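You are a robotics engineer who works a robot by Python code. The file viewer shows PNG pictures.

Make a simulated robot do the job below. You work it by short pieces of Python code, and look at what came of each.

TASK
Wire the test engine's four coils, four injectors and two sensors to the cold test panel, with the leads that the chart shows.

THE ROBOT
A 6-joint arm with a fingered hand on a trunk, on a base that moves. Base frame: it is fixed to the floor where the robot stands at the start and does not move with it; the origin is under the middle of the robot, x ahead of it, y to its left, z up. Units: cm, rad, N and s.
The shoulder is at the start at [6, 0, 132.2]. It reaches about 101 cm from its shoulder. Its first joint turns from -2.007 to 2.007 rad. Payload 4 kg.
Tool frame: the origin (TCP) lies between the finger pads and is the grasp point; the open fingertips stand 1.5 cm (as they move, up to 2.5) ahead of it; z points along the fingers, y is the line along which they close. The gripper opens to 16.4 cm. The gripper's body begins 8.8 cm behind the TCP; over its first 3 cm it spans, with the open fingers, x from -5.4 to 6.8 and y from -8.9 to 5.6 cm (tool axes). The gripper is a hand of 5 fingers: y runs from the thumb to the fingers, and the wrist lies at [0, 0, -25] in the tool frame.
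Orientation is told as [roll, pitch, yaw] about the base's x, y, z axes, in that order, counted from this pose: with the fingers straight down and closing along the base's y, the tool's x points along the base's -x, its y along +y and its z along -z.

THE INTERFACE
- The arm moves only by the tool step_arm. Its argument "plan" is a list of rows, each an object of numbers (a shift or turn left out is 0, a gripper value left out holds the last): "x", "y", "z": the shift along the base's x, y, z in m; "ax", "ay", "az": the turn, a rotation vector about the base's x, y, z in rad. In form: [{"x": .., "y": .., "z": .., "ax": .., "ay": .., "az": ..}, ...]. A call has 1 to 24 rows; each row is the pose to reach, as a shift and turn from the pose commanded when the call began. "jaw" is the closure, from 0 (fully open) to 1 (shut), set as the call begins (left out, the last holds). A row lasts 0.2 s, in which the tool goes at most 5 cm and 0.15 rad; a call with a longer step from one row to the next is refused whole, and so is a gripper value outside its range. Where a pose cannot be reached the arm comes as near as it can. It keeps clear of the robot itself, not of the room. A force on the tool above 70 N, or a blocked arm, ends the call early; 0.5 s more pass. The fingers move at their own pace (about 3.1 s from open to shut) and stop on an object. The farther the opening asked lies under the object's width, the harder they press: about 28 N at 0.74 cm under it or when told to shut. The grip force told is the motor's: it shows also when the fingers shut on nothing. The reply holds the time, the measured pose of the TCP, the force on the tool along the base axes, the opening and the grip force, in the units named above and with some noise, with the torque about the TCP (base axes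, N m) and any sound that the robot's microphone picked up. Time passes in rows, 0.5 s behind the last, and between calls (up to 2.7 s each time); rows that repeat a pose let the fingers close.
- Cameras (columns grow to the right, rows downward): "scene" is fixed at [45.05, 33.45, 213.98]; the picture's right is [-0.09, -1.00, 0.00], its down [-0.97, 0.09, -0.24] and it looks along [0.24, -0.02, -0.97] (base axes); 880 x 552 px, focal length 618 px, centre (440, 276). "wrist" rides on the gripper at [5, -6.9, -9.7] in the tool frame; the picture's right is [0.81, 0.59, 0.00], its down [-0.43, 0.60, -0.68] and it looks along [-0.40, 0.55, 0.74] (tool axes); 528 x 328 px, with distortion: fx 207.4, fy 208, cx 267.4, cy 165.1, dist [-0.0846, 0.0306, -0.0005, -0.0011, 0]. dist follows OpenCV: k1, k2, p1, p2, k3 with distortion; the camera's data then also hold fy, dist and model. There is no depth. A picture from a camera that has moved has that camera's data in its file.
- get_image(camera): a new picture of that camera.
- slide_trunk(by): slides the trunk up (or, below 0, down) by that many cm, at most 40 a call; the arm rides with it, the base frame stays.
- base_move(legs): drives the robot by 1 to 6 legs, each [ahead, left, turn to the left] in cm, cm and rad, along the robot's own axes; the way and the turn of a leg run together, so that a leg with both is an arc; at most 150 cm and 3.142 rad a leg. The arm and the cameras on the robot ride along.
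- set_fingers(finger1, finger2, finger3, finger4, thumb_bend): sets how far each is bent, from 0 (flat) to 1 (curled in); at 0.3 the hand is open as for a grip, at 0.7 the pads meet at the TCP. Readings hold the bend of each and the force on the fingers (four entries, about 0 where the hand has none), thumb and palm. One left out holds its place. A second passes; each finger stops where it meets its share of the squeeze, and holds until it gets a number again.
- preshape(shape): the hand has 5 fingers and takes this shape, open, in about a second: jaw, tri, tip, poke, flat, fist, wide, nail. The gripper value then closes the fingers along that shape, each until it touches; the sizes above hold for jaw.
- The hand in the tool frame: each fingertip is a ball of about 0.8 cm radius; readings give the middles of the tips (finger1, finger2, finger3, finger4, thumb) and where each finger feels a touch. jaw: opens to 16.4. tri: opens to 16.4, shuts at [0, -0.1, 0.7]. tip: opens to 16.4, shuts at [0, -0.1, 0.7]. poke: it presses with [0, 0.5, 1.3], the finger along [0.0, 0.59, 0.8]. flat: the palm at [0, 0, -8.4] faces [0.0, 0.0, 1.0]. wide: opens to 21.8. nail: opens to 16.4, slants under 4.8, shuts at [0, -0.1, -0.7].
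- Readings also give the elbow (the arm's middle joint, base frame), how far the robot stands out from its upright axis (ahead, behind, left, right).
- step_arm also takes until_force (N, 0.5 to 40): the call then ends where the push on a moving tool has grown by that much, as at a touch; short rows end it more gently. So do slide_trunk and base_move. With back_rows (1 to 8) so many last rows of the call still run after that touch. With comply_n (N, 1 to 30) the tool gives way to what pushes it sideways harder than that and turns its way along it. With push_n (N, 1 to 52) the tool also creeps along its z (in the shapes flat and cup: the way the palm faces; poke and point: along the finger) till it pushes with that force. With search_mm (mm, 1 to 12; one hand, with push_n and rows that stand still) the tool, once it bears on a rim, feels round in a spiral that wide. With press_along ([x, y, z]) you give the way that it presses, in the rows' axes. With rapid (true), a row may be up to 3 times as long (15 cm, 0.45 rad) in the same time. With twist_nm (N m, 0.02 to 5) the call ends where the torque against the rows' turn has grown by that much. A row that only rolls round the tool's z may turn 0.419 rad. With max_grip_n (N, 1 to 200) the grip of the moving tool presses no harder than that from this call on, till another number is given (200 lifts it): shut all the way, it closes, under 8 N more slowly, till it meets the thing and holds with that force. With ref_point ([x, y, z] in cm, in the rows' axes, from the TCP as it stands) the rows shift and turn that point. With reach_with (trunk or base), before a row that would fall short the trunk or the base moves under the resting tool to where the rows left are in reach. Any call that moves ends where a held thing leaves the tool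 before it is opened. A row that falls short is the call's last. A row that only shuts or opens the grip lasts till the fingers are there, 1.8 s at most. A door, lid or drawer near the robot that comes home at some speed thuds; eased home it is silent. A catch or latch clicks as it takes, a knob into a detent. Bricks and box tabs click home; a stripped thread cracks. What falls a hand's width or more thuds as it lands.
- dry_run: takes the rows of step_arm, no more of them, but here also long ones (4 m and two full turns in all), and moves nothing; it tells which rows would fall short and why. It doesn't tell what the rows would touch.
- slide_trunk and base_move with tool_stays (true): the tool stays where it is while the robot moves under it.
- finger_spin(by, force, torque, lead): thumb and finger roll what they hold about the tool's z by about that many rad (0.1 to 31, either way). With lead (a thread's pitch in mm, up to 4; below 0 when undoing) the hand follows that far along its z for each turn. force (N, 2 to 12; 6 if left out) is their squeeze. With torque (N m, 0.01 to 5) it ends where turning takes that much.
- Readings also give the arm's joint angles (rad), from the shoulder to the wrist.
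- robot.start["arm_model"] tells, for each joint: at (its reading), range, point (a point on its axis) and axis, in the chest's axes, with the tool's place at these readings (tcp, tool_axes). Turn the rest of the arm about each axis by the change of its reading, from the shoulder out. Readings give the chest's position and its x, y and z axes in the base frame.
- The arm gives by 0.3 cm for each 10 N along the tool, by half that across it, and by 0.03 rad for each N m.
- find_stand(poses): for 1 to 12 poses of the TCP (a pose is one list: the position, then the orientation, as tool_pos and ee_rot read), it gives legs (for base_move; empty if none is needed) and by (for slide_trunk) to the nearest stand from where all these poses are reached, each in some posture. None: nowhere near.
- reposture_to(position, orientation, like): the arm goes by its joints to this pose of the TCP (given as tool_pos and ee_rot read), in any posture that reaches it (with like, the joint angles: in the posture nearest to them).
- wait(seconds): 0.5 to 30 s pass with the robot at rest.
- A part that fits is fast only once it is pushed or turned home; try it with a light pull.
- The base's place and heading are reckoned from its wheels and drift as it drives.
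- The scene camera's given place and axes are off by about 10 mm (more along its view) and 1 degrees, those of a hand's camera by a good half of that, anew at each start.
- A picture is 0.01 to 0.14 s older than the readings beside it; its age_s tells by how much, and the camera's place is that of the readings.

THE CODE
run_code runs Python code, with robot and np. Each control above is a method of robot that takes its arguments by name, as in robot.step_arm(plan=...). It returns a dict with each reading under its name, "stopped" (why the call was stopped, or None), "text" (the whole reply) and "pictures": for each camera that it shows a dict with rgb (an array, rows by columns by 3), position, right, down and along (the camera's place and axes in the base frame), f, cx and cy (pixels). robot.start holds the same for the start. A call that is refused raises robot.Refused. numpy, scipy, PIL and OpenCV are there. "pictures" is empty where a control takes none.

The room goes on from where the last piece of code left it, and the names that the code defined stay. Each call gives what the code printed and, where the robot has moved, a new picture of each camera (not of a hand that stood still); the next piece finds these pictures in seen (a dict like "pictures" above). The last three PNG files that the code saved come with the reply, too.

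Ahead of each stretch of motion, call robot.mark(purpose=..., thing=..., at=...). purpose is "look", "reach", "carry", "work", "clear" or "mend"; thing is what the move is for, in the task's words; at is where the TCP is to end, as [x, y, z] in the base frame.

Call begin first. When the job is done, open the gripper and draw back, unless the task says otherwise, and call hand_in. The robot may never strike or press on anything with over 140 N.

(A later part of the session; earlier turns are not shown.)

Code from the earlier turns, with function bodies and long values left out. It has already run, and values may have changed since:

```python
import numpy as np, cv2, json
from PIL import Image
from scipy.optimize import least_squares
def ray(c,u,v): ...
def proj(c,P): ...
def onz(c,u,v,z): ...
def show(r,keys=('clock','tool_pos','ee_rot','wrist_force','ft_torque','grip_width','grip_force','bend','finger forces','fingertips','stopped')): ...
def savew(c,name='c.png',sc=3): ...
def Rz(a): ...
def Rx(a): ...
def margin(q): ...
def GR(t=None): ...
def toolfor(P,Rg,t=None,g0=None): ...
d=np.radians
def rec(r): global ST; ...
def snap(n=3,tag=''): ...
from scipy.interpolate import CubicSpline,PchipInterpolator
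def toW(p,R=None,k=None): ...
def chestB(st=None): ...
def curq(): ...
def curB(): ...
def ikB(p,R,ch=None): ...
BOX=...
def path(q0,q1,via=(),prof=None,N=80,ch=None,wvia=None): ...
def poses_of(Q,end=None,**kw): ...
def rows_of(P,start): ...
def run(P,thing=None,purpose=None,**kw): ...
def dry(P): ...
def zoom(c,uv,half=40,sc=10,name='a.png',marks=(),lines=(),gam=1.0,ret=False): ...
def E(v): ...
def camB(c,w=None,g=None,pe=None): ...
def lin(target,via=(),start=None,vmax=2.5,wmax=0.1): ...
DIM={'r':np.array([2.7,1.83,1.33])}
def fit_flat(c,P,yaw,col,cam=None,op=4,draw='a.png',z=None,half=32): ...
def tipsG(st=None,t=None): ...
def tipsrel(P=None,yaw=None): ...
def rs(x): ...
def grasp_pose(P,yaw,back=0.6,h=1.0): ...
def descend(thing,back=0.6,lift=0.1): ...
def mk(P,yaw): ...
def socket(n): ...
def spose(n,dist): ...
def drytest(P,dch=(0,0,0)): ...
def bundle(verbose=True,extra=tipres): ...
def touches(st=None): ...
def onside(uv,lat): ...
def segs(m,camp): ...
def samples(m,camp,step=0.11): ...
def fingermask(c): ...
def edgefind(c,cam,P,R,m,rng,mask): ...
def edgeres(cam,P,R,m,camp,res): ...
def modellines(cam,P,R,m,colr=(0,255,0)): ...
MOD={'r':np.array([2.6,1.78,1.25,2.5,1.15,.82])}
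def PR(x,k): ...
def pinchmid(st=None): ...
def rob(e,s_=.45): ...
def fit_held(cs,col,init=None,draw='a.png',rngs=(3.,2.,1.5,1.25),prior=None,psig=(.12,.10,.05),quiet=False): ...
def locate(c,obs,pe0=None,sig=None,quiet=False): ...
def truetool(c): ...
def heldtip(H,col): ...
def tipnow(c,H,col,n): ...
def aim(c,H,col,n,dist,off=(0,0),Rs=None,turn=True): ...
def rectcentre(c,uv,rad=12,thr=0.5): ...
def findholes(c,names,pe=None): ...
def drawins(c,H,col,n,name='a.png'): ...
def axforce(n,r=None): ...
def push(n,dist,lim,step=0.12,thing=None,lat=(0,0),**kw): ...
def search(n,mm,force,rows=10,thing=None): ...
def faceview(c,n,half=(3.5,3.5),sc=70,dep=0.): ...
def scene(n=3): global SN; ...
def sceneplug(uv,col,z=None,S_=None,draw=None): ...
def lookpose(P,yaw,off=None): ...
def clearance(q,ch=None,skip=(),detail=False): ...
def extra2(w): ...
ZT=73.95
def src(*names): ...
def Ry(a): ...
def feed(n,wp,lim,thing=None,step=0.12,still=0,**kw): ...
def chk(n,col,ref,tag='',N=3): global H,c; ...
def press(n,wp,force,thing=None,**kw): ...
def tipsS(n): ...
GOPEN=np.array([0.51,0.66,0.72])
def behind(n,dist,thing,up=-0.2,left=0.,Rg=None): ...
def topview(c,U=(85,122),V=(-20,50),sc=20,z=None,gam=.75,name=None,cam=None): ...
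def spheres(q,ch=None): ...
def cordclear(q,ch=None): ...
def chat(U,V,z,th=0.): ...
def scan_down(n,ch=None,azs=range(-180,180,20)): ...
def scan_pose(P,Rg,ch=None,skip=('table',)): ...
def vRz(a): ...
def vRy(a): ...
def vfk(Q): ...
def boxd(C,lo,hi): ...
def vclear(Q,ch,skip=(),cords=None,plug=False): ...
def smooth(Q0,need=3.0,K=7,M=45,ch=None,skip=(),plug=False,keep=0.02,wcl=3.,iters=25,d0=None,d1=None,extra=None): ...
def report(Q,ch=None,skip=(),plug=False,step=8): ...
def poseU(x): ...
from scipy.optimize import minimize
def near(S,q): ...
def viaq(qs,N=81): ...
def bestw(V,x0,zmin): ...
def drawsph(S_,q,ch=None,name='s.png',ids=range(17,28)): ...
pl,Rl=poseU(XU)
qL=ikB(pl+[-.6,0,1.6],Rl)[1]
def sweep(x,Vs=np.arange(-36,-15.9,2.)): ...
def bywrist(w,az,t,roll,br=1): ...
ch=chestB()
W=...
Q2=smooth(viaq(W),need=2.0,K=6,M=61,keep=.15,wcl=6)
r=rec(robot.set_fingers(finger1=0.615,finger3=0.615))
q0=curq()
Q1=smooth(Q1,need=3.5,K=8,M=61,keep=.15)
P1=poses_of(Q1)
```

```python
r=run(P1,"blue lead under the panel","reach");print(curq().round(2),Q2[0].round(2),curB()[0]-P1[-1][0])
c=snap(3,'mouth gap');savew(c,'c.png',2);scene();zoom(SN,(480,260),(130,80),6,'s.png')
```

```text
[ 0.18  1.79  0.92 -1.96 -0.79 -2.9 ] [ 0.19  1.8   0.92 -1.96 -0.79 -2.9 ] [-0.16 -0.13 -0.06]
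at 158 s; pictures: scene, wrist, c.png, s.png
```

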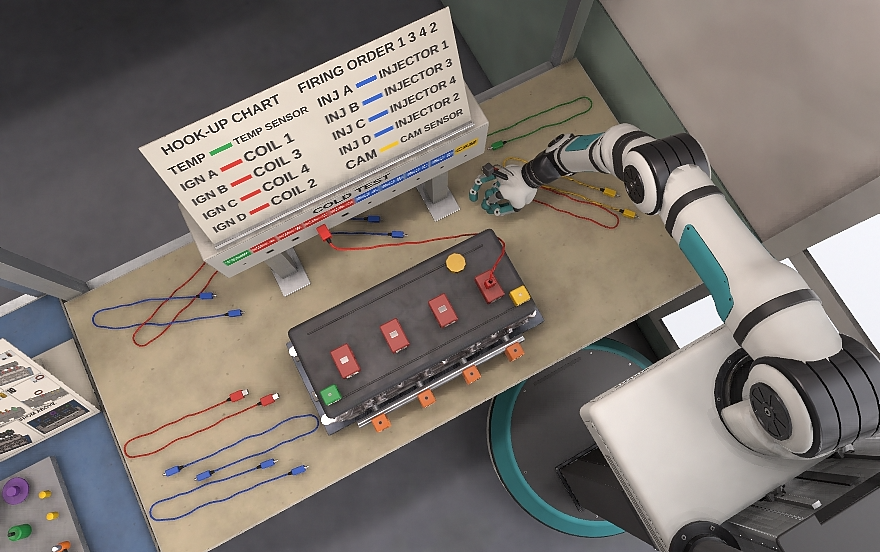

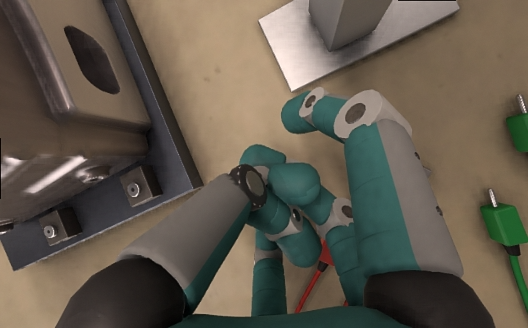

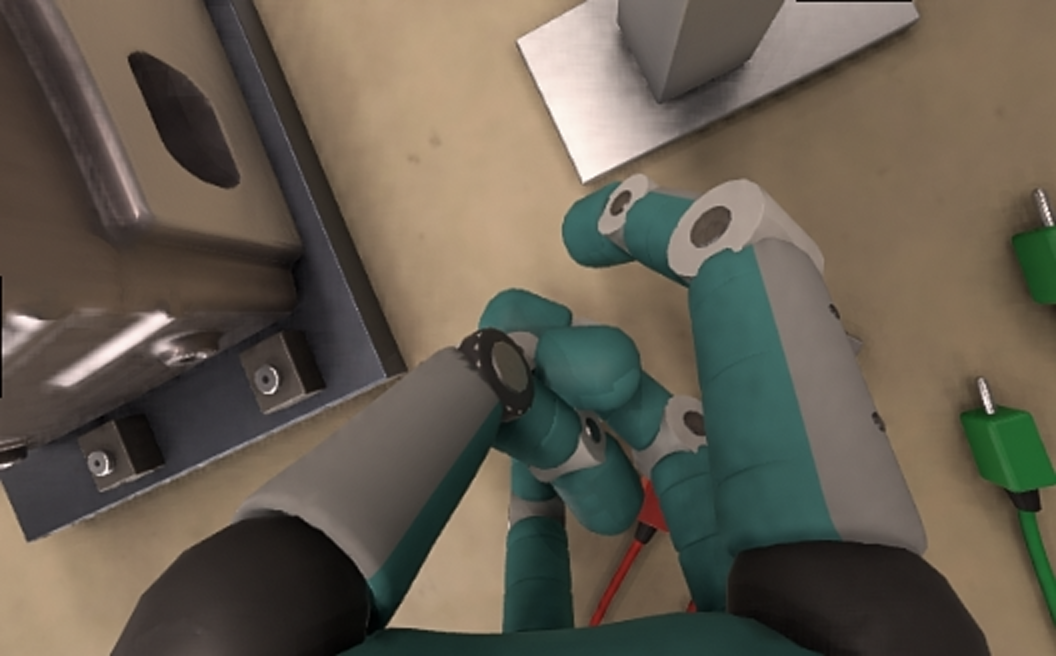

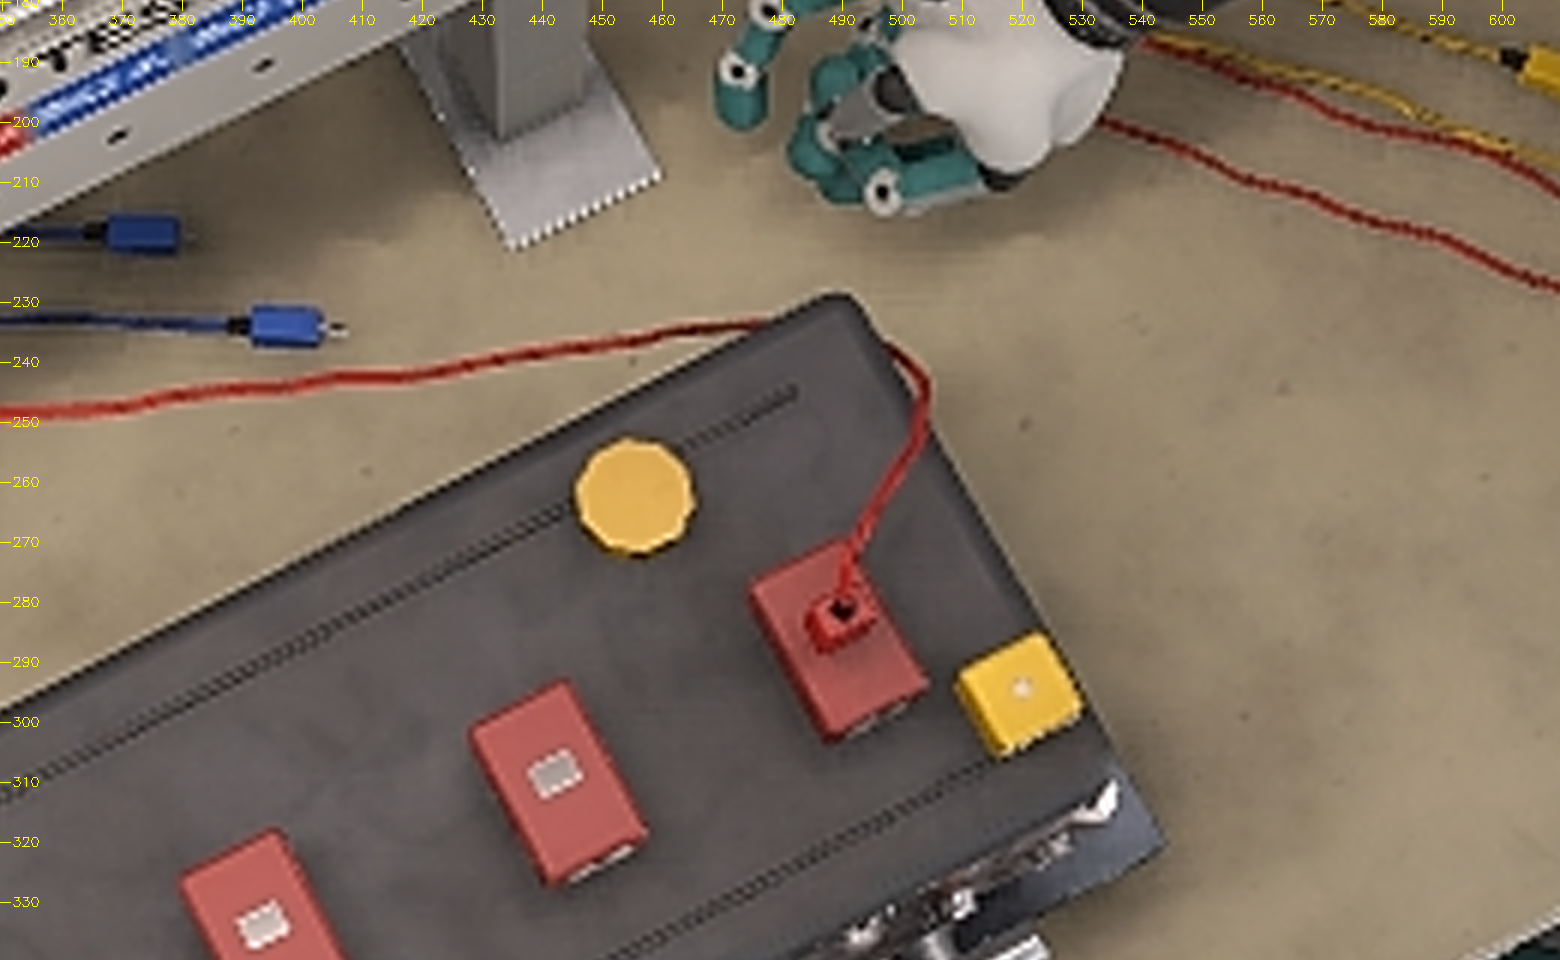

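```python
cam=camB(c);print(cam['position'].round(1))
for nm,uv,z in[('leg fr',(330.5,50),ZT+.6),('leg fl',(309,16),ZT+.6),('leg br',(374,30),ZT+.6),('foot fr',(291.5,91),ZT+.6),('foot fl',(258,21),ZT+.6),('plate top',(194,188),ZT+1.8),('plate bot',(203,185),ZT),('block foot',(148,152),ZT+1.8)]: print(nm,onz(cam,*uv,z).round(1))
ls=[]
for k in('engine','legR'):
    lo,hi=map(np.array,BOX[k])
    for U in(lo[0],hi[0]):
        for V in (lo[1],):
            X=np.array([[U,V,z] for z in np.arange(76,94,2.)]);X=X[(X-cam['position'])@cam['along']>4];uv=proj(cam,X);ls+=[(a,b) for a,b in zip(uv,uv[1:]) if np.abs(a).max()<900 and np.abs(b).max()<900]
for z in(78,82,86):
    uv=proj(cam,np.array([[85.2,V,z] for V in np.arange(-15.5,-6,1.)]));ls+=[(a,b,(255,0,255)) for a,b in zip(uv,uv[1:])]
zoom(c,(200,110),(200,110),3,'a.png',lines=ls,gam=.7)
```

```text
[ 96.1 -19.9  91.8]
leg fr [101.8 -13.2  74.6]
leg fl [101.4  -9.8  74.6]
leg br [105.4 -13.3  74.6]
foot fr [ 97.6 -14.8  74.6]
foot fl [97.5 -8.1 74.6]
plate top [ 86.9 -18.8  75.8]
plate bot [ 86.8 -18.7  74. ]
block foot [ 84.1 -14.2  75.8]
at 158 s; pictures: a.png
```

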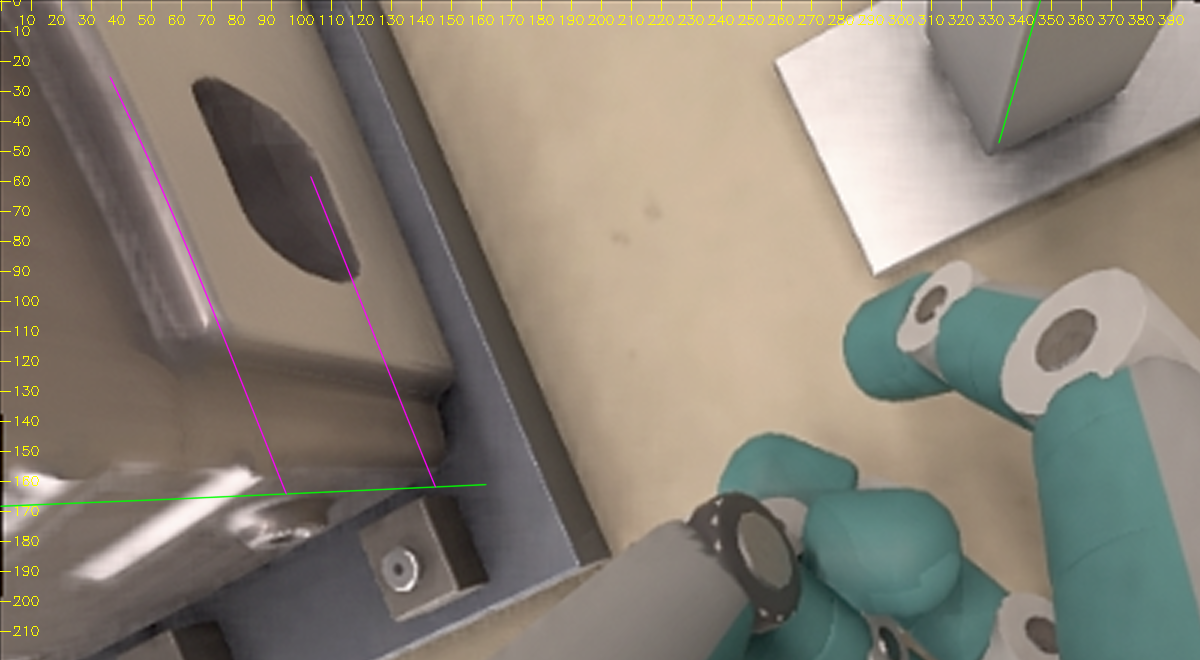

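```python
P2=poses_of(Q2,end=(pl+[-.6,0,1.6],Rl));print(len(P2))
r=run(P2,"blue lead under the panel","reach",until_force=4);show(r,('finger forces','wrist_force'));print(curq().round(2),Q2[-1].round(2),curB()[0]-P2[-1][0])
c=snap(3,'over Bu');zoom(c,(268,125),(66,44),9,'a.png',gam=.7)
```

```text
14
finger forces [0.1, 0.0, 0.0, 0.0, 0.0, 0.0]
wrist_force [-0.4, 0.7, 0.3]
>> joints allow a turn about the tool's z of: [4.538, -1.396]
[-0.24  1.87  0.75 -1.76 -0.47 -1.54] [-0.24  1.88  0.73 -1.76 -0.48 -1.53] [ 0.12  0.   -0.06]
at 168 s; pictures: scene, wrist, a.png
```

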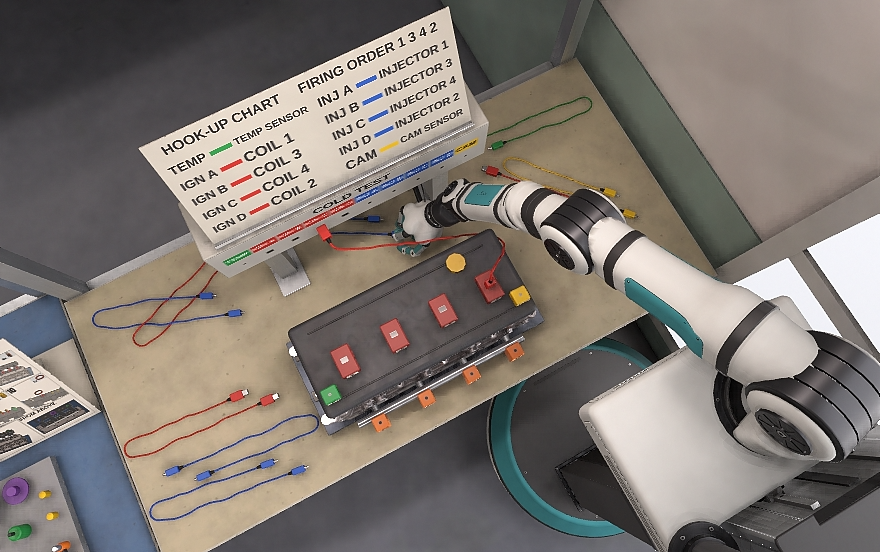

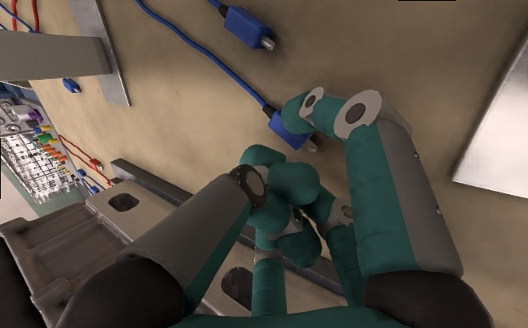

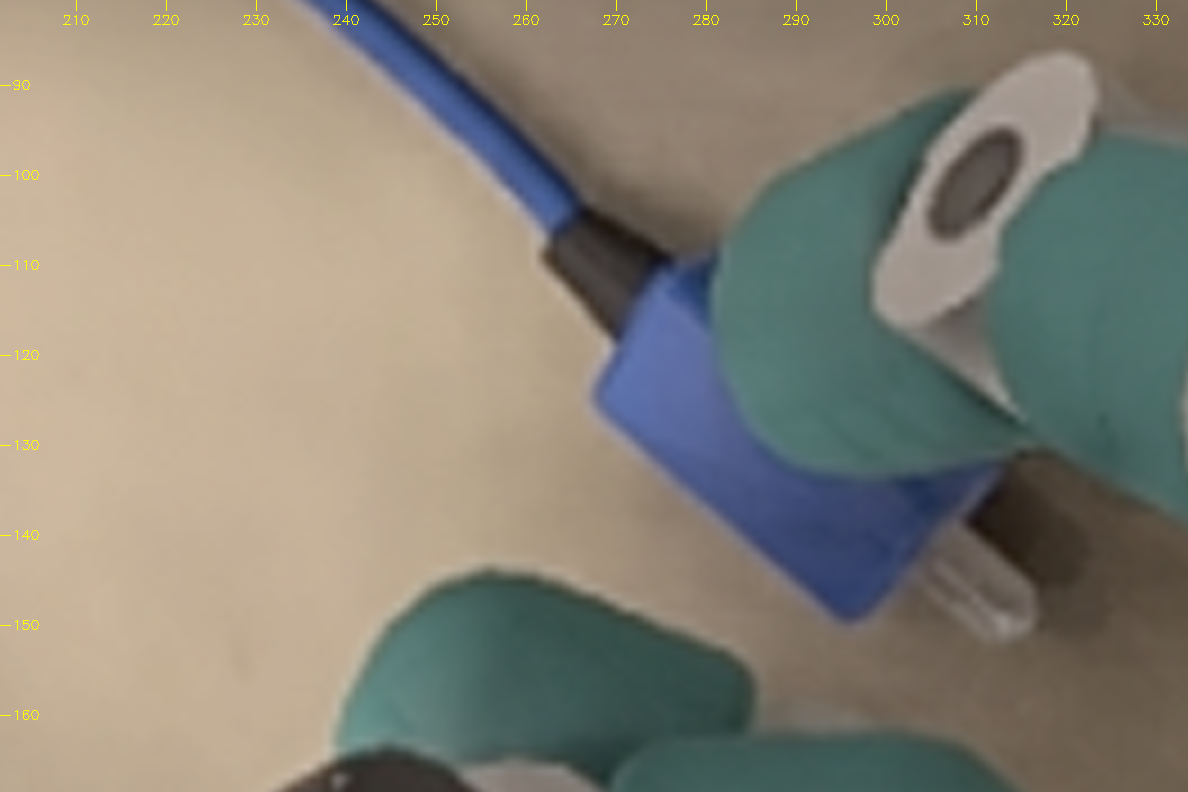

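```python
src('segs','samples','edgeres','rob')
zoom(c,(247,28),(45,28),14,'b.png',gam=.6)
cam=camB(c)
for uv in[(267.2,125),(296,150.2),(274.5,110.5)]: print([onz(cam,*uv,ZT+h).round(2).tolist() for h in(1.3,1.5)])
```

```text
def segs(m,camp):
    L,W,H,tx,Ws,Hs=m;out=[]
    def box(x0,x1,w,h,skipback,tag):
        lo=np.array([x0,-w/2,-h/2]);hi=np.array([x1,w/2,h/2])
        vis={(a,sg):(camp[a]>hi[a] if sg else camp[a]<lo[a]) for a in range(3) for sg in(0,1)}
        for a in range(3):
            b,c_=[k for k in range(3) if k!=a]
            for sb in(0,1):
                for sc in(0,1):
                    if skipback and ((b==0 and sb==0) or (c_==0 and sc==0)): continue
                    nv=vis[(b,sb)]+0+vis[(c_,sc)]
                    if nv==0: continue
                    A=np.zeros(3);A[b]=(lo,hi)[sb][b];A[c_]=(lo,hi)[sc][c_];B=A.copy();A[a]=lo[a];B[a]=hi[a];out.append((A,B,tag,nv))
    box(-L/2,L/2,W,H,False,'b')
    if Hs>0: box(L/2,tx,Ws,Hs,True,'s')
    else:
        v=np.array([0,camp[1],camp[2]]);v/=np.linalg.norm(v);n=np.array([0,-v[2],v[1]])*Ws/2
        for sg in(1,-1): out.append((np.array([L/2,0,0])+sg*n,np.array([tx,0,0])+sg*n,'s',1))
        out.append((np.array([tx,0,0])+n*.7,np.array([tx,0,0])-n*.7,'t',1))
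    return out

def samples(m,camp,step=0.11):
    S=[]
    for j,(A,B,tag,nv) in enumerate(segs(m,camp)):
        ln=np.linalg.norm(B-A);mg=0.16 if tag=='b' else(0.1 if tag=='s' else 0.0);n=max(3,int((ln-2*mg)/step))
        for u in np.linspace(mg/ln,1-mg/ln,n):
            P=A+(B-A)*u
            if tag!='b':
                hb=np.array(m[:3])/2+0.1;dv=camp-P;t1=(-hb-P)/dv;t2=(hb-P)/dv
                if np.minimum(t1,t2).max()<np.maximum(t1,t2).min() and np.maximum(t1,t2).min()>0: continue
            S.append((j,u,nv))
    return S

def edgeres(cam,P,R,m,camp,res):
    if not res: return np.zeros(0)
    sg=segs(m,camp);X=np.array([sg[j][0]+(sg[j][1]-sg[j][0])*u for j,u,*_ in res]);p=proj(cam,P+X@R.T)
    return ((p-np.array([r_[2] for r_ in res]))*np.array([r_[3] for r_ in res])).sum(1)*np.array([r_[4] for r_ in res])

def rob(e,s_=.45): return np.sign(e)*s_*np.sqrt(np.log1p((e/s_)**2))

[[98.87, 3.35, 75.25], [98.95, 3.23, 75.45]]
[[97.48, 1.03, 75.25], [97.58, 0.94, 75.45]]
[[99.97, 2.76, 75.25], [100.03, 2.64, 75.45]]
at 168 s; pictures: b.png
```

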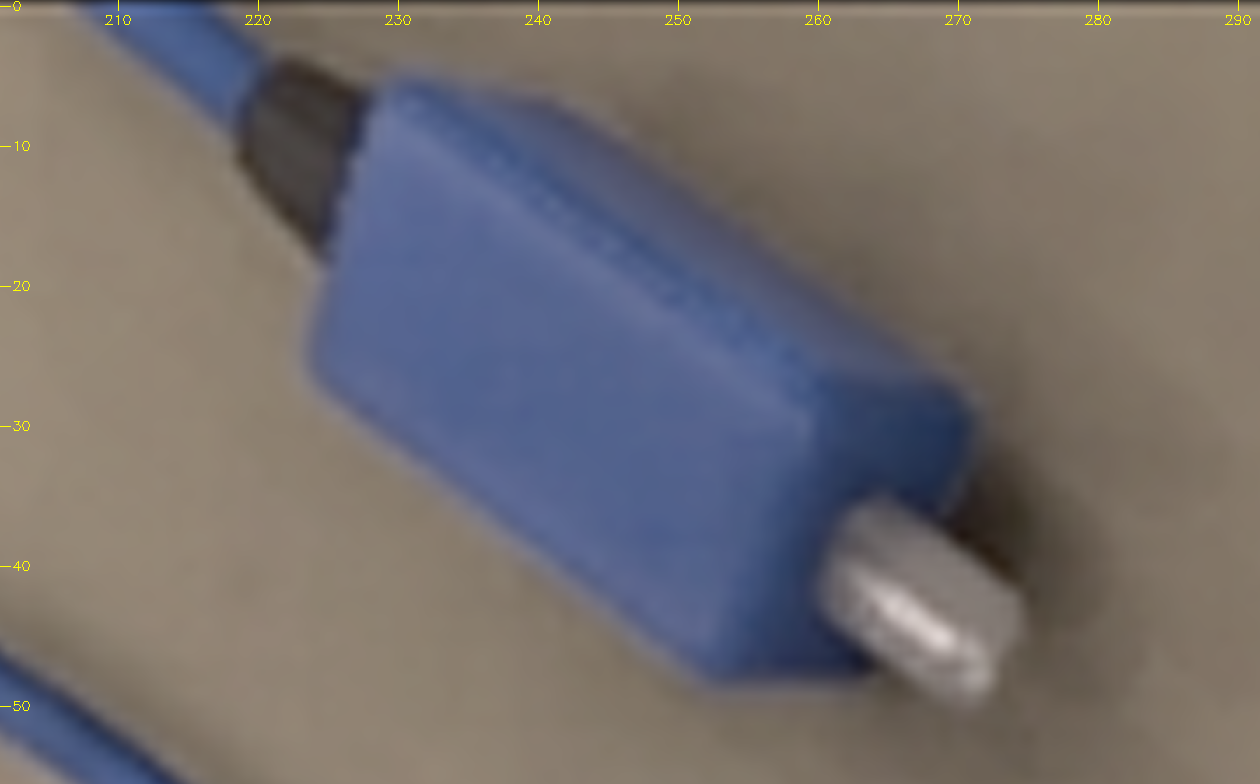

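```python
def fit_dims(items,m0,square=True,draw='a.png',rngs=(3.,2.,1.5,1.25),dz=0.):
    """items: (picture, P, yaw) of plugs lying on the table"""
    x=np.r_[m0[:5],np.concatenate([[P_[0],P_[1],y] for _,P_,y in items])]
    def M(x): return np.array([x[0],x[1],x[1] if square else x[2],x[3],x[4],-1])
    def PR(x,k): v=x[5+3*k:8+3*k];return np.array([v[0],v[1],ZT+dz+M(x)[2]/2]),Rz(v[2])
    cams=[camB(it[0],pe=it[0].get('pe')) for it in items];mk=[fingermask(it[0])*(it[0] is not None) for it in items]
    for rng in rngs:
        F=[edgefind(it[0],cams[k],*PR(x,k),M(x),rng,mk[k]) for k,it in enumerate(items)]
        o=least_squares(lambda x:np.concatenate([rob(edgeres(cams[k],*PR(x,k),M(x),*F[k])) for k in range(len(items))]+[(x[:5]-m0[:5])*.5]),x);x=o.x
    print('dims',M(x).round(2),'poses',[(PR(x,k)[0][:2].round(2).tolist(),round(float(np.degrees(x[7+3*k])),1)) for k in range(len(items))],'med',np.median(np.abs(o.fun)).round(2))
    Image.fromarray(np.vstack([zoom(it[0],proj(cams[k],PR(x,k)[0]),(42,28),10,None,ret=True,gam=.65,lines=modellines(cams[k],*PR(x,k),M(x))) for k,it in enumerate(items)])).save(draw)
    return M(x),[(PR(x,k)[0],x[7+3*k]) for k in range(len(items))]
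DIM['b']=np.array([2.7,1.4,1.4])
Pa,ya=fit_flat(c,[98.8,1.8],d(-119),'b',draw=None);Pb,yb=fit_flat(c,[105,5.1],d(-120),'b',draw=None)
m,ps=fit_dims([(c,Pa,ya),(c,Pb,yb)],np.array([2.7,1.4,1.4,2.3,.55,-1]),square=False)
```

```text
flat fit [98.79  1.84 74.61] yaw -120.7 n 41 med 0.08
flat fit [104.96   5.16  74.61] yaw -117.4 n 67 med 0.36
dims [ 2.71  1.3   1.4   2.25  0.44 -1.  ] poses [([98.76, 1.83], -120.3), ([104.96, 5.16], -120.2)] med 0.14
at 168 s; pictures: a.png
```

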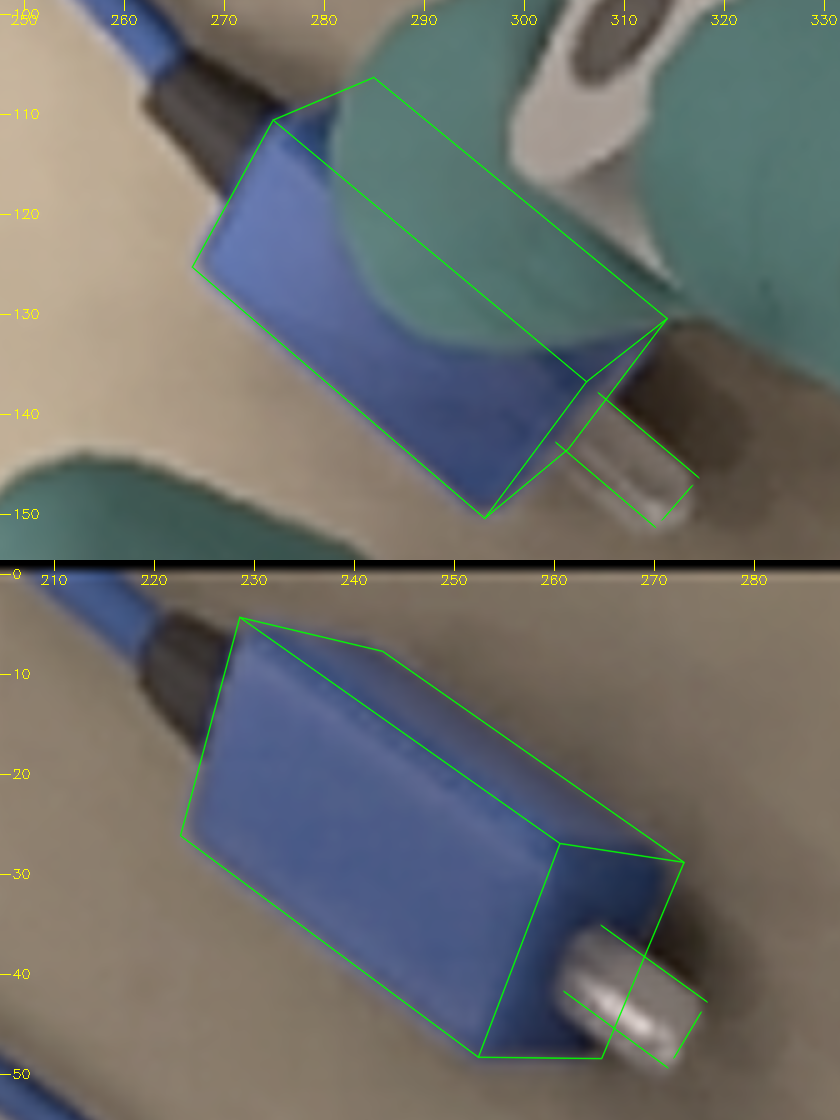

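```python
MOD['b']=np.array([2.72,1.35,1.37,2.28,.54,-1]);DIM['b']=np.array([2.7,1.35,1.37])
PLUG=np.array([98.76,1.83,ZT+.7]);PYAW=d(66.7)
def touchdown(p1,R1,thing,lift=0.15):
    P=lin((p1,R1),vmax=1.0)+[(p1+[0,0,-z_],R1) for z_ in(0.2,0.4,0.55,0.7,0.85,1.0)];P.append((P[-1][0]+[0,0,lift],R1))
    robot.mark(purpose="reach",thing=thing,at=[float(v) for v in toW(p1+[0,0,-.6])])
    r=rec(robot.step_arm(plan=rows_of(P,curB()),until_force=2.0,back_rows=1));show(r,('finger forces',));return tipsrel()
p1,R1=toolfor([98.45,1.5,ZT+1.6],Rz(d(66))@Rx(d(-.5)),d(35.8),g0=GOPEN)
touchdown(p1,R1,"blue lead under the panel")
```

```text
finger forces [0.1, 0.0, 0.6, 0.0, 0.1, 0.1]
>> touch: [-, -, [-0.99, 2.35, 1.68], -, -]
>> joints allow a turn about the tool's z of: [4.363, -1.571]
>> a touch in row 8; it went on from row 10
tips f1,f3 (fwd,left,above table) [[-0.57, -2.37, 1.19], [-0.36, 2.5, 1.02]]
at 171 s; pictures: scene, wrist
```

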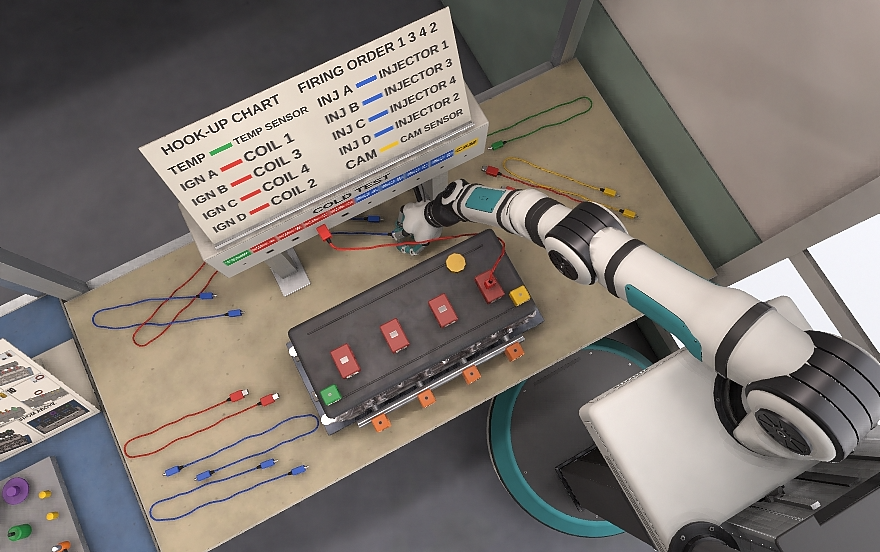

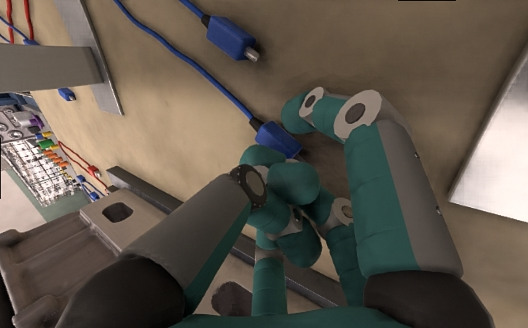

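```python
r=rec(robot.set_fingers(finger1=0.71,finger3=0.71));show(r,('bend','finger forces','fingertips'));tipsrel()
c=snap(2,'held Bu');zoom(c,(272,135),(50,36),12,'a.png',gam=.65)
```

```text
bend [0.67, 0.81, 0.65, 0.92, 1.0]
finger forces [5.4, 0.1, 4.8, 0.0, 0.0, 0.0]
fingertips [[1.12, -0.52, 0.91], [-0.51, -0.84, -1.15], [-0.9, 1.12, 1.01], [1.74, 0.33, -3.19], [-0.02, 3.03, -4.86]]
>> mean force: [-0.08, -0.31, 0.49]
>> touch: [[0.6, -0.13, 0.92], -, [-0.43, 0.76, 0.9], -, -]
tips f1,f3 (fwd,left,above table) [[0.11, -1.15, 1.39], [0.09, 1.44, 1.19]]
at 172 s; pictures: scene, wrist, a.png
```

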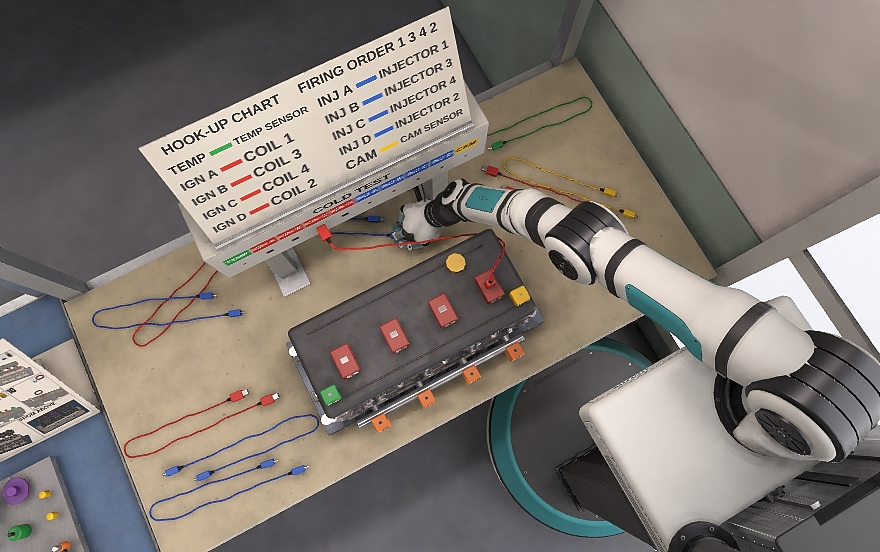

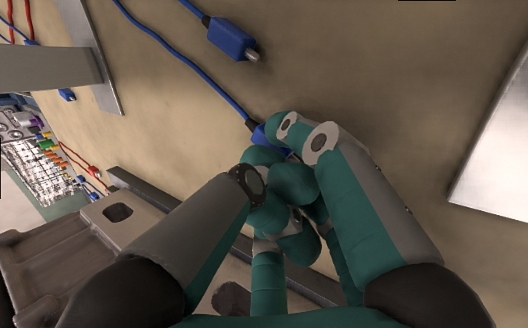

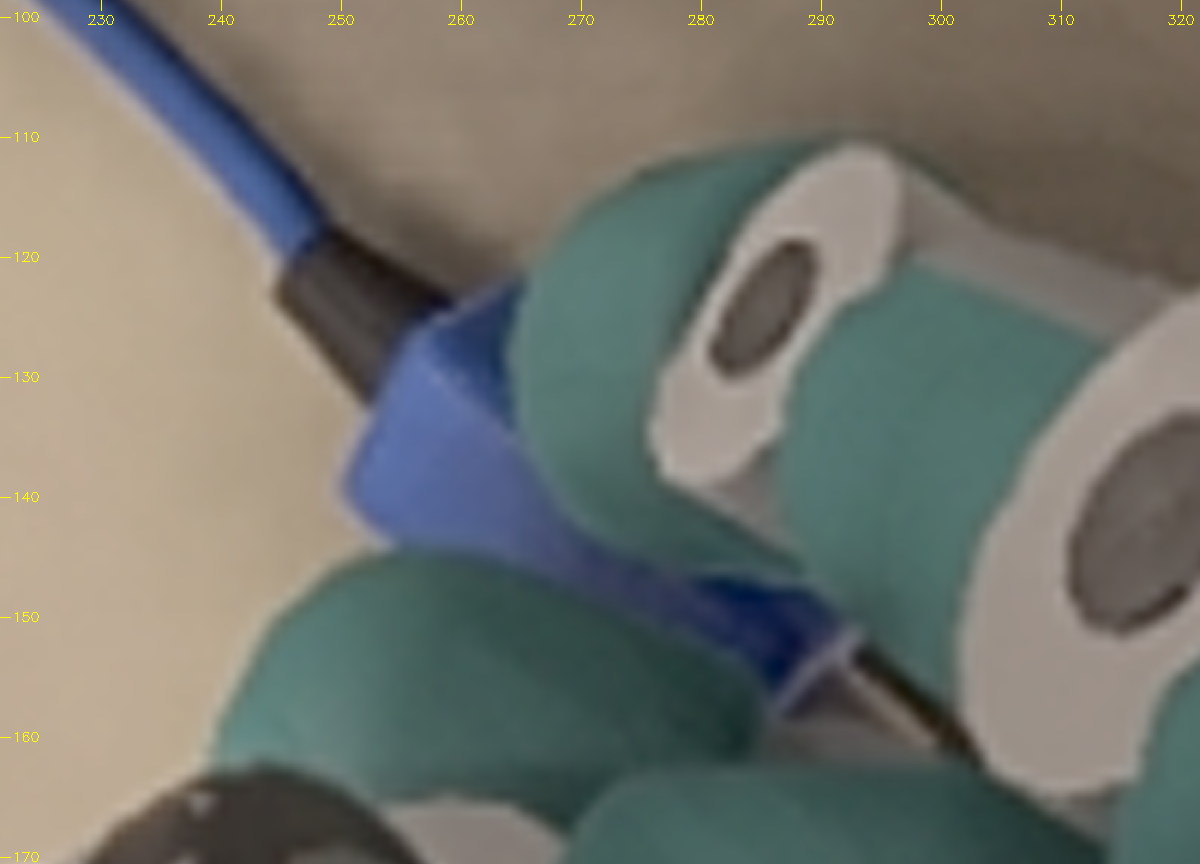

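```python
G0=np.array(tipsG()[0])
for P_ in[(82,-33,115),(78,-35,125),(74,-34,133),(70,-32,132)]:
    for yw in(60,30,0):
        print(P_,yw,[(t,round(margin(q),2),round(q[4],2),vclear(q,ch)[0].min().round(0)) for t in(20,36,50,65,80) for q in ikB(*toolfor(P_,Rz(d(yw)),d(t)))[1:] if margin(q)>0.05])
for P_,yw in[((62,-44,75),45),((64,-42,75),60),((62,-42,75),20)]:
    print('lay',P_,yw,[(q.round(2),vclear(q,ch,('table',))[0].min().round(1)) for q in ikB(*toolfor(P_,Rz(d(yw)),d(36))) if margin(q)>0],'| regrasp',[(q.round(2),vclear(q,ch,('table',))[0].min().round(1)) for q in ikB(*toolfor(P_,Rz(d(yw+180)))) if margin(q)>0])
```

```text
(82, -33, 115) 60 [(20, 0.42, np.float64(-0.53), np.float64(20.0)), (36, 0.42, np.float64(-0.72), np.float64(20.0)), (50, 0.46, np.float64(-0.94), np.float64(20.0)), (65, 0.23, np.float64(-1.19), np.float64(7.0))]
(82, -33, 115) 30 [(20, 0.3, np.float64(-0.3), np.float64(20.0)), (36, 0.2, np.float64(-0.52), np.float64(24.0)), (50, 0.17, np.float64(-0.82), np.float64(18.0)), (65, 0.2, np.float64(-1.15), np.float64(12.0))]
(82, -33, 115) 0 [(20, 0.23, np.float64(-0.08), np.float64(26.0)), (36, 0.07, np.float64(-0.45), np.float64(22.0))]
(78, -35, 125) 60 [(20, 0.27, np.float64(-0.72), np.float64(26.0)), (36, 0.32, np.float64(-0.86), np.float64(25.0)), (50, 0.34, np.float64(-1.05), np.float64(8.0)), (65, 0.15, np.float64(-1.26), np.float64(5.0))]
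(78, -35, 125) 30 [(20, 0.2, np.float64(-0.5), np.float64(27.0)), (36, 0.09, np.float64(-0.57), np.float64(25.0))]
(78, -35, 125) 0 [(20, 0.05, np.float64(-0.3), np.float64(27.0))]
(74, -34, 133) 60 [(20, 0.18, np.float64(-0.9), np.float64(28.0)), (36, 0.23, np.float64(-1.01), np.float64(27.0)), (50, 0.23, np.float64(-1.16), np.float64(9.0)), (65, 0.07, np.float64(-1.35), np.float64(6.0))]
(74, -34, 133) 30 [(20, 0.14, np.float64(-0.7), np.float64(28.0))]
(74, -34, 133) 0 []
(70, -32, 132) 60 [(20, 0.12, np.float64(-0.87), np.float64(24.0)), (36, 0.1, np.float64(-0.99), np.float64(23.0)), (50, 0.1, np.float64(-1.15), np.float64(22.0)), (65, 0.08, np.float64(-1.33), np.float64(8.0))]
(70, -32, 132) 30 []
(70, -32, 132) 0 []
lay (62, -44, 75) 45 [(array([1.13, 1.7 , 1.6 , 1.46, 0.6 , 0.36]), np.float64(0.8)), (array([ 1.13,  1.7 ,  1.6 , -1.68, -0.6 , -2.78]), np.float64(0.8))] | regrasp [(array([ 0.22,  1.71,  1.49, -1.05,  0.62,  0.71]), np.float64(12.6)), (array([ 0.22,  1.71,  1.49,  2.09, -0.62, -2.44]), np.float64(12.6))]
lay (64, -42, 75) 60 [(array([1.  , 1.7 , 1.53, 1.22, 0.6 , 0.49]), np.float64(2.9)), (array([ 1.  ,  1.7 ,  1.53, -1.92, -0.6 , -2.65]), np.float64(2.9))] | regrasp [(array([ 0.1 ,  1.71,  1.53, -1.25,  0.61,  0.78]), np.float64(8.5)), (array([ 0.1 ,  1.71,  1.53,  1.89, -0.61, -2.36]), np.float64(8.5))]
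lay (62, -42, 75) 20 [(array([1.13, 1.74, 1.76, 2.1 , 0.75, 0.1 ]), np.float64(-0.4))] | regrasp [(array([ 0.29,  1.72,  1.36, -0.58,  0.69,  0.57]), np.float64(14.1)), (array([ 0.29,  1.72,  1.36,  2.57, -0.69, -2.57]), np.float64(14.1))]
at 172 s; pictures: none, as the robot has not moved
```

```python
q0=curq();qT=ikB(*toolfor((80,-34,121),Rz(d(62)),d(25)))[1]
Qa=viaq([q0]+list(Q2[::-8]));Qb=smooth(path(Qa[-1],qT,via=[(92,-27,85),(86,-33,103)],prof=[(.3,.2)]),need=4,K=6,keep=.1)
Q=np.vstack([Qa,Qb[1:]]);report(Qa,skip=('table',));report(Qb)
Pa_=poses_of(Qa,vmax=2.2,wmax=.1);P=poses_of(Q,vmax=2.8,wmax=.11);print(len(P));dry(P)
```

```text
min clear 1.57 at 70 (sphere 2), margin 0.10, min|j6| 0.48, rows 14
[99, 2, 76]:1.7 [98, 2, 77]:1.7 [97, 2, 77]:1.8 [97, 1, 77]:1.8 [96, 1, 78]:1.9 [96, 0, 78]:1.8 [96, -3, 78]:1.6 [95, -7, 78]:1.7 [95, -11, 78]:1.7 [95, -15, 78]:1.6 [95, -19, 79]:3.8
min clear 2.41 at 0 (sphere 4), margin 0.10, min|j6| 0.69, rows 14
[95, -19, 79]:2.4 [94, -22, 81]:3.7 [92, -26, 84]:6.3 [91, -28, 87]:8.5 [90, -30, 92]:11.2 [88, -32, 96]:13.7 [87, -33, 101]:15.3 [85, -33, 106]:16.8 [83, -34, 111]:18.1 [82, -34, 116]:19.8 [80, -34, 121]:21.7
36
every row is in reach
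fingertips at the last pose, as now bent (base frame): [[87.4, -1.2, 121.0], [86.4, -0.9, 123.3], [84.9, -1.0, 120.9], [87.2, -3.8, 124.3], [84.0, -5.3, 125.2]]
at 172 s; pictures: scene, wrist
```

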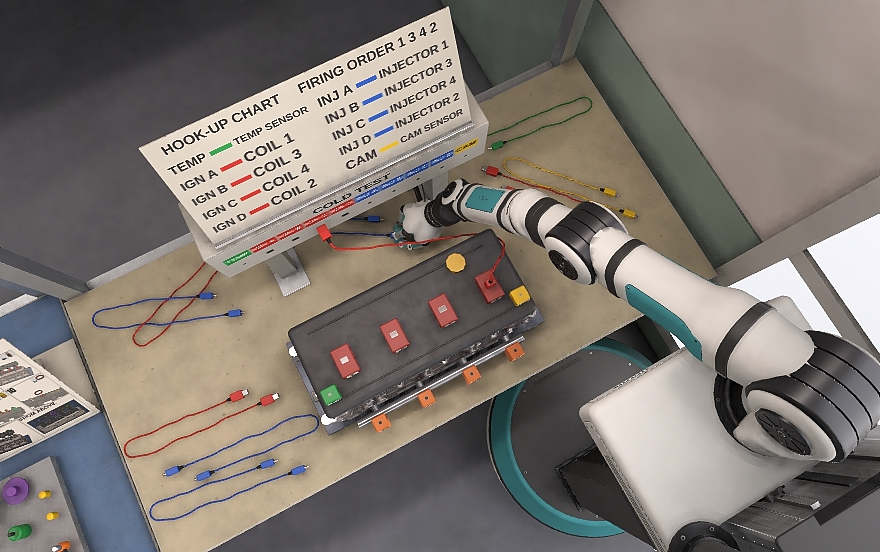

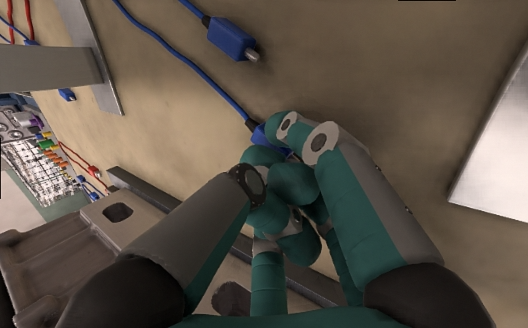

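```python
r=run(P,"blue lead out from under the panel","carry");show(r,('finger forces','wrist_force'));print(curq().round(2))
c=snap(2,'Bu up');scene();zoom(SN,(490,230),(150,90),5,'s.png')
```

```text
finger forces [5.1, 0.1, 5.0, 0.0, 0.0, 0.0]
wrist_force [0.0, 0.7, 0.1]
>> touch: [[0.57, -0.1, 1.02], -, [-0.51, 0.83, 1.0], -, -]
>> joints allow a turn about the tool's z of: [4.363, -1.396]
[ 0.45  0.37  2.21 -2.41 -0.69 -1.49]
at 181 s; pictures: scene, wrist, s.png
```

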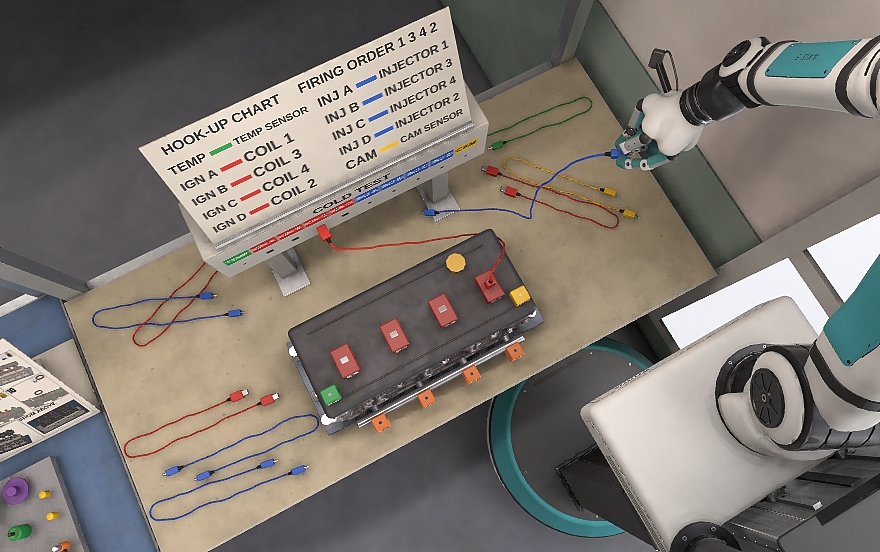

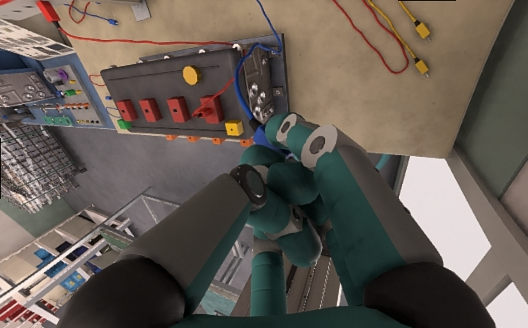

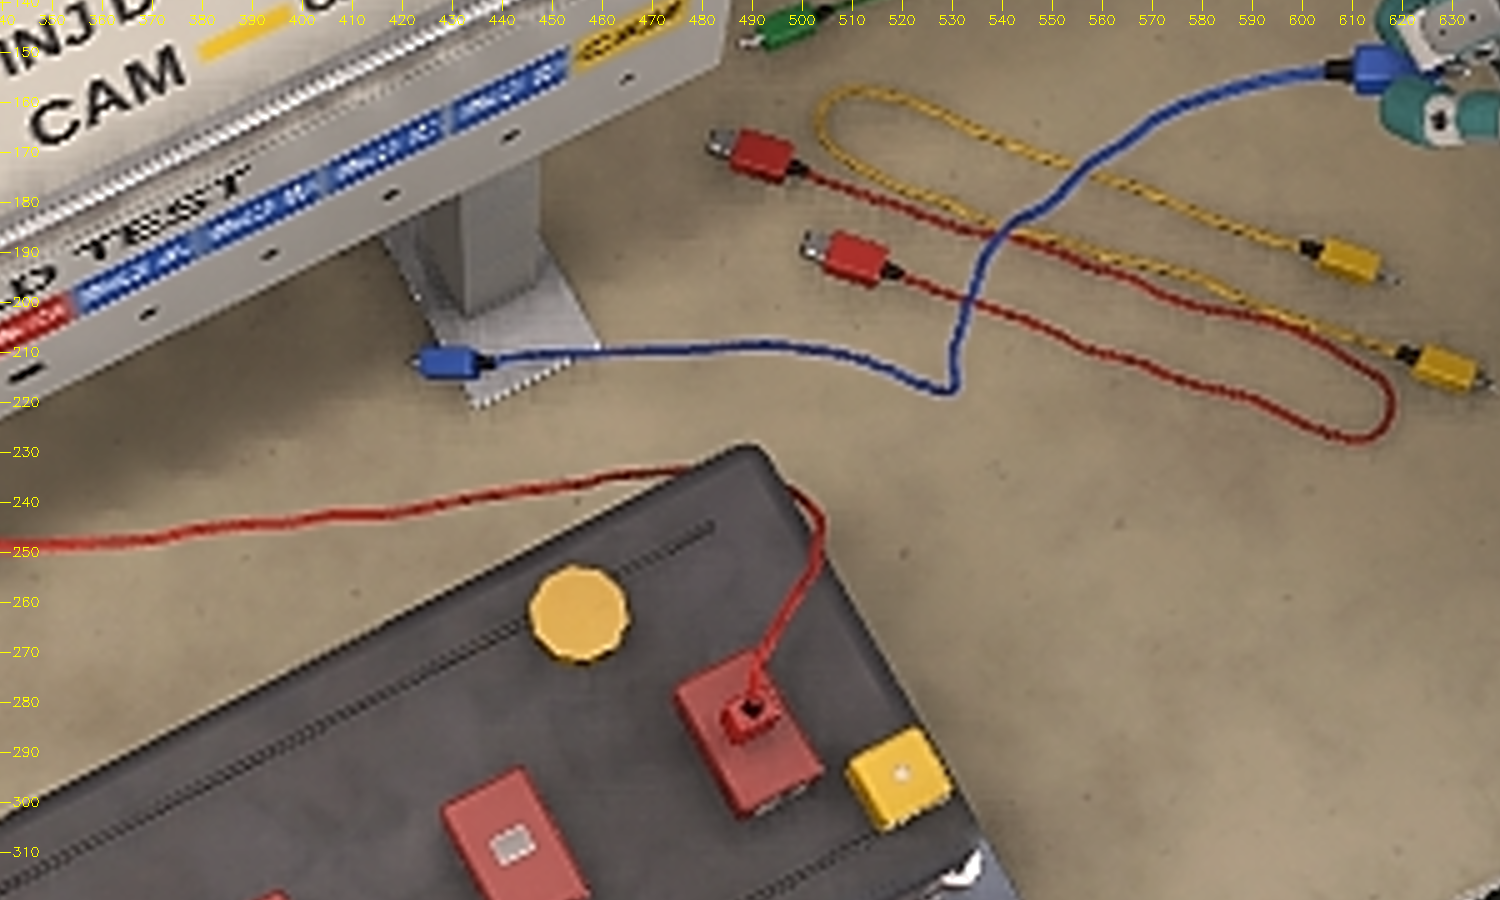

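```python
cam=camB(c)
def tri2(c1,u1,c2,u2):
    o1,d1=c1['position'],ray(c1,*u1);o2,d2=c2['position'],ray(c2,*u2)
    t=np.linalg.lstsq(np.array([d1,-d2]).T,o2-o1,rcond=None)[0];a,b=o1+t[0]*d1,o2+t[1]*d2;return (a+b)/2,np.linalg.norm(a-b)
def tricord(c1,pts1,c2,pts2):
    f_=PchipInterpolator(np.arange(len(pts2)),np.array(pts2,float));us=np.linspace(0,len(pts2)-1,200);out=[]
    for w in pts1:
        R_=[tri2(c1,w,c2,f_(u)) for u in us];k=int(np.argmin([x[1] for x in R_]));out.append(R_[k][0]);print(w,R_[k][0].round(1),round(R_[k][1],2),round(us[k],1))
    return np.array(out)
zoom(c,(262,60),(60,60),8,'a.png',gam=.8)
sp=[(439,211.5),(470,209.5),(495,208.5),(512,211.5),(530,218),(531,208),(536,192),(548,181),(560,171),(580,160),(604,154)]
X=tricord(SN,sp,cam,[(257,0),(265,15),(272,27),(279,40),(280,50),(268,49),(257,45),(245,55),(236,75),(241,100),(253,121)])
print(onz(SN,429,212,ZT+1))
```

```text
Traceback (most recent call last):
  File "code131", line 12, in <module>
    X=tricord(SN,sp,cam,[(257,0),(265,15),(272,27),(279,40),(280,50),(268,49),(257,45),(245,55),(236,75),(241,100),(253,121)])
  File "code131", line 8, in tricord
    R_=[tri2(c1,w,c2,f_(u)) for u in us];k=int(np.argmin([x[1] for x in R_]));out.append(R_[k][0]);print(w,R_[k][0].round(1),round(R_[k][1],2),round(us[k],1))
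        ~~~~^^^^^^^^^^^^^^^
  File "code131", line 4, in tri2
    t=np.linalg.lstsq(np.array([d1,-d2]).T,o2-o1,rcond=None)[0];a,b=o1+t[0]*d1,o2+t[1]*d2;return (a+b)/2,np.linalg.norm(a-b)
                                   ^^^
TypeError: bad operand type for unary -: 'tuple'
at 181 s; pictures: a.png
```

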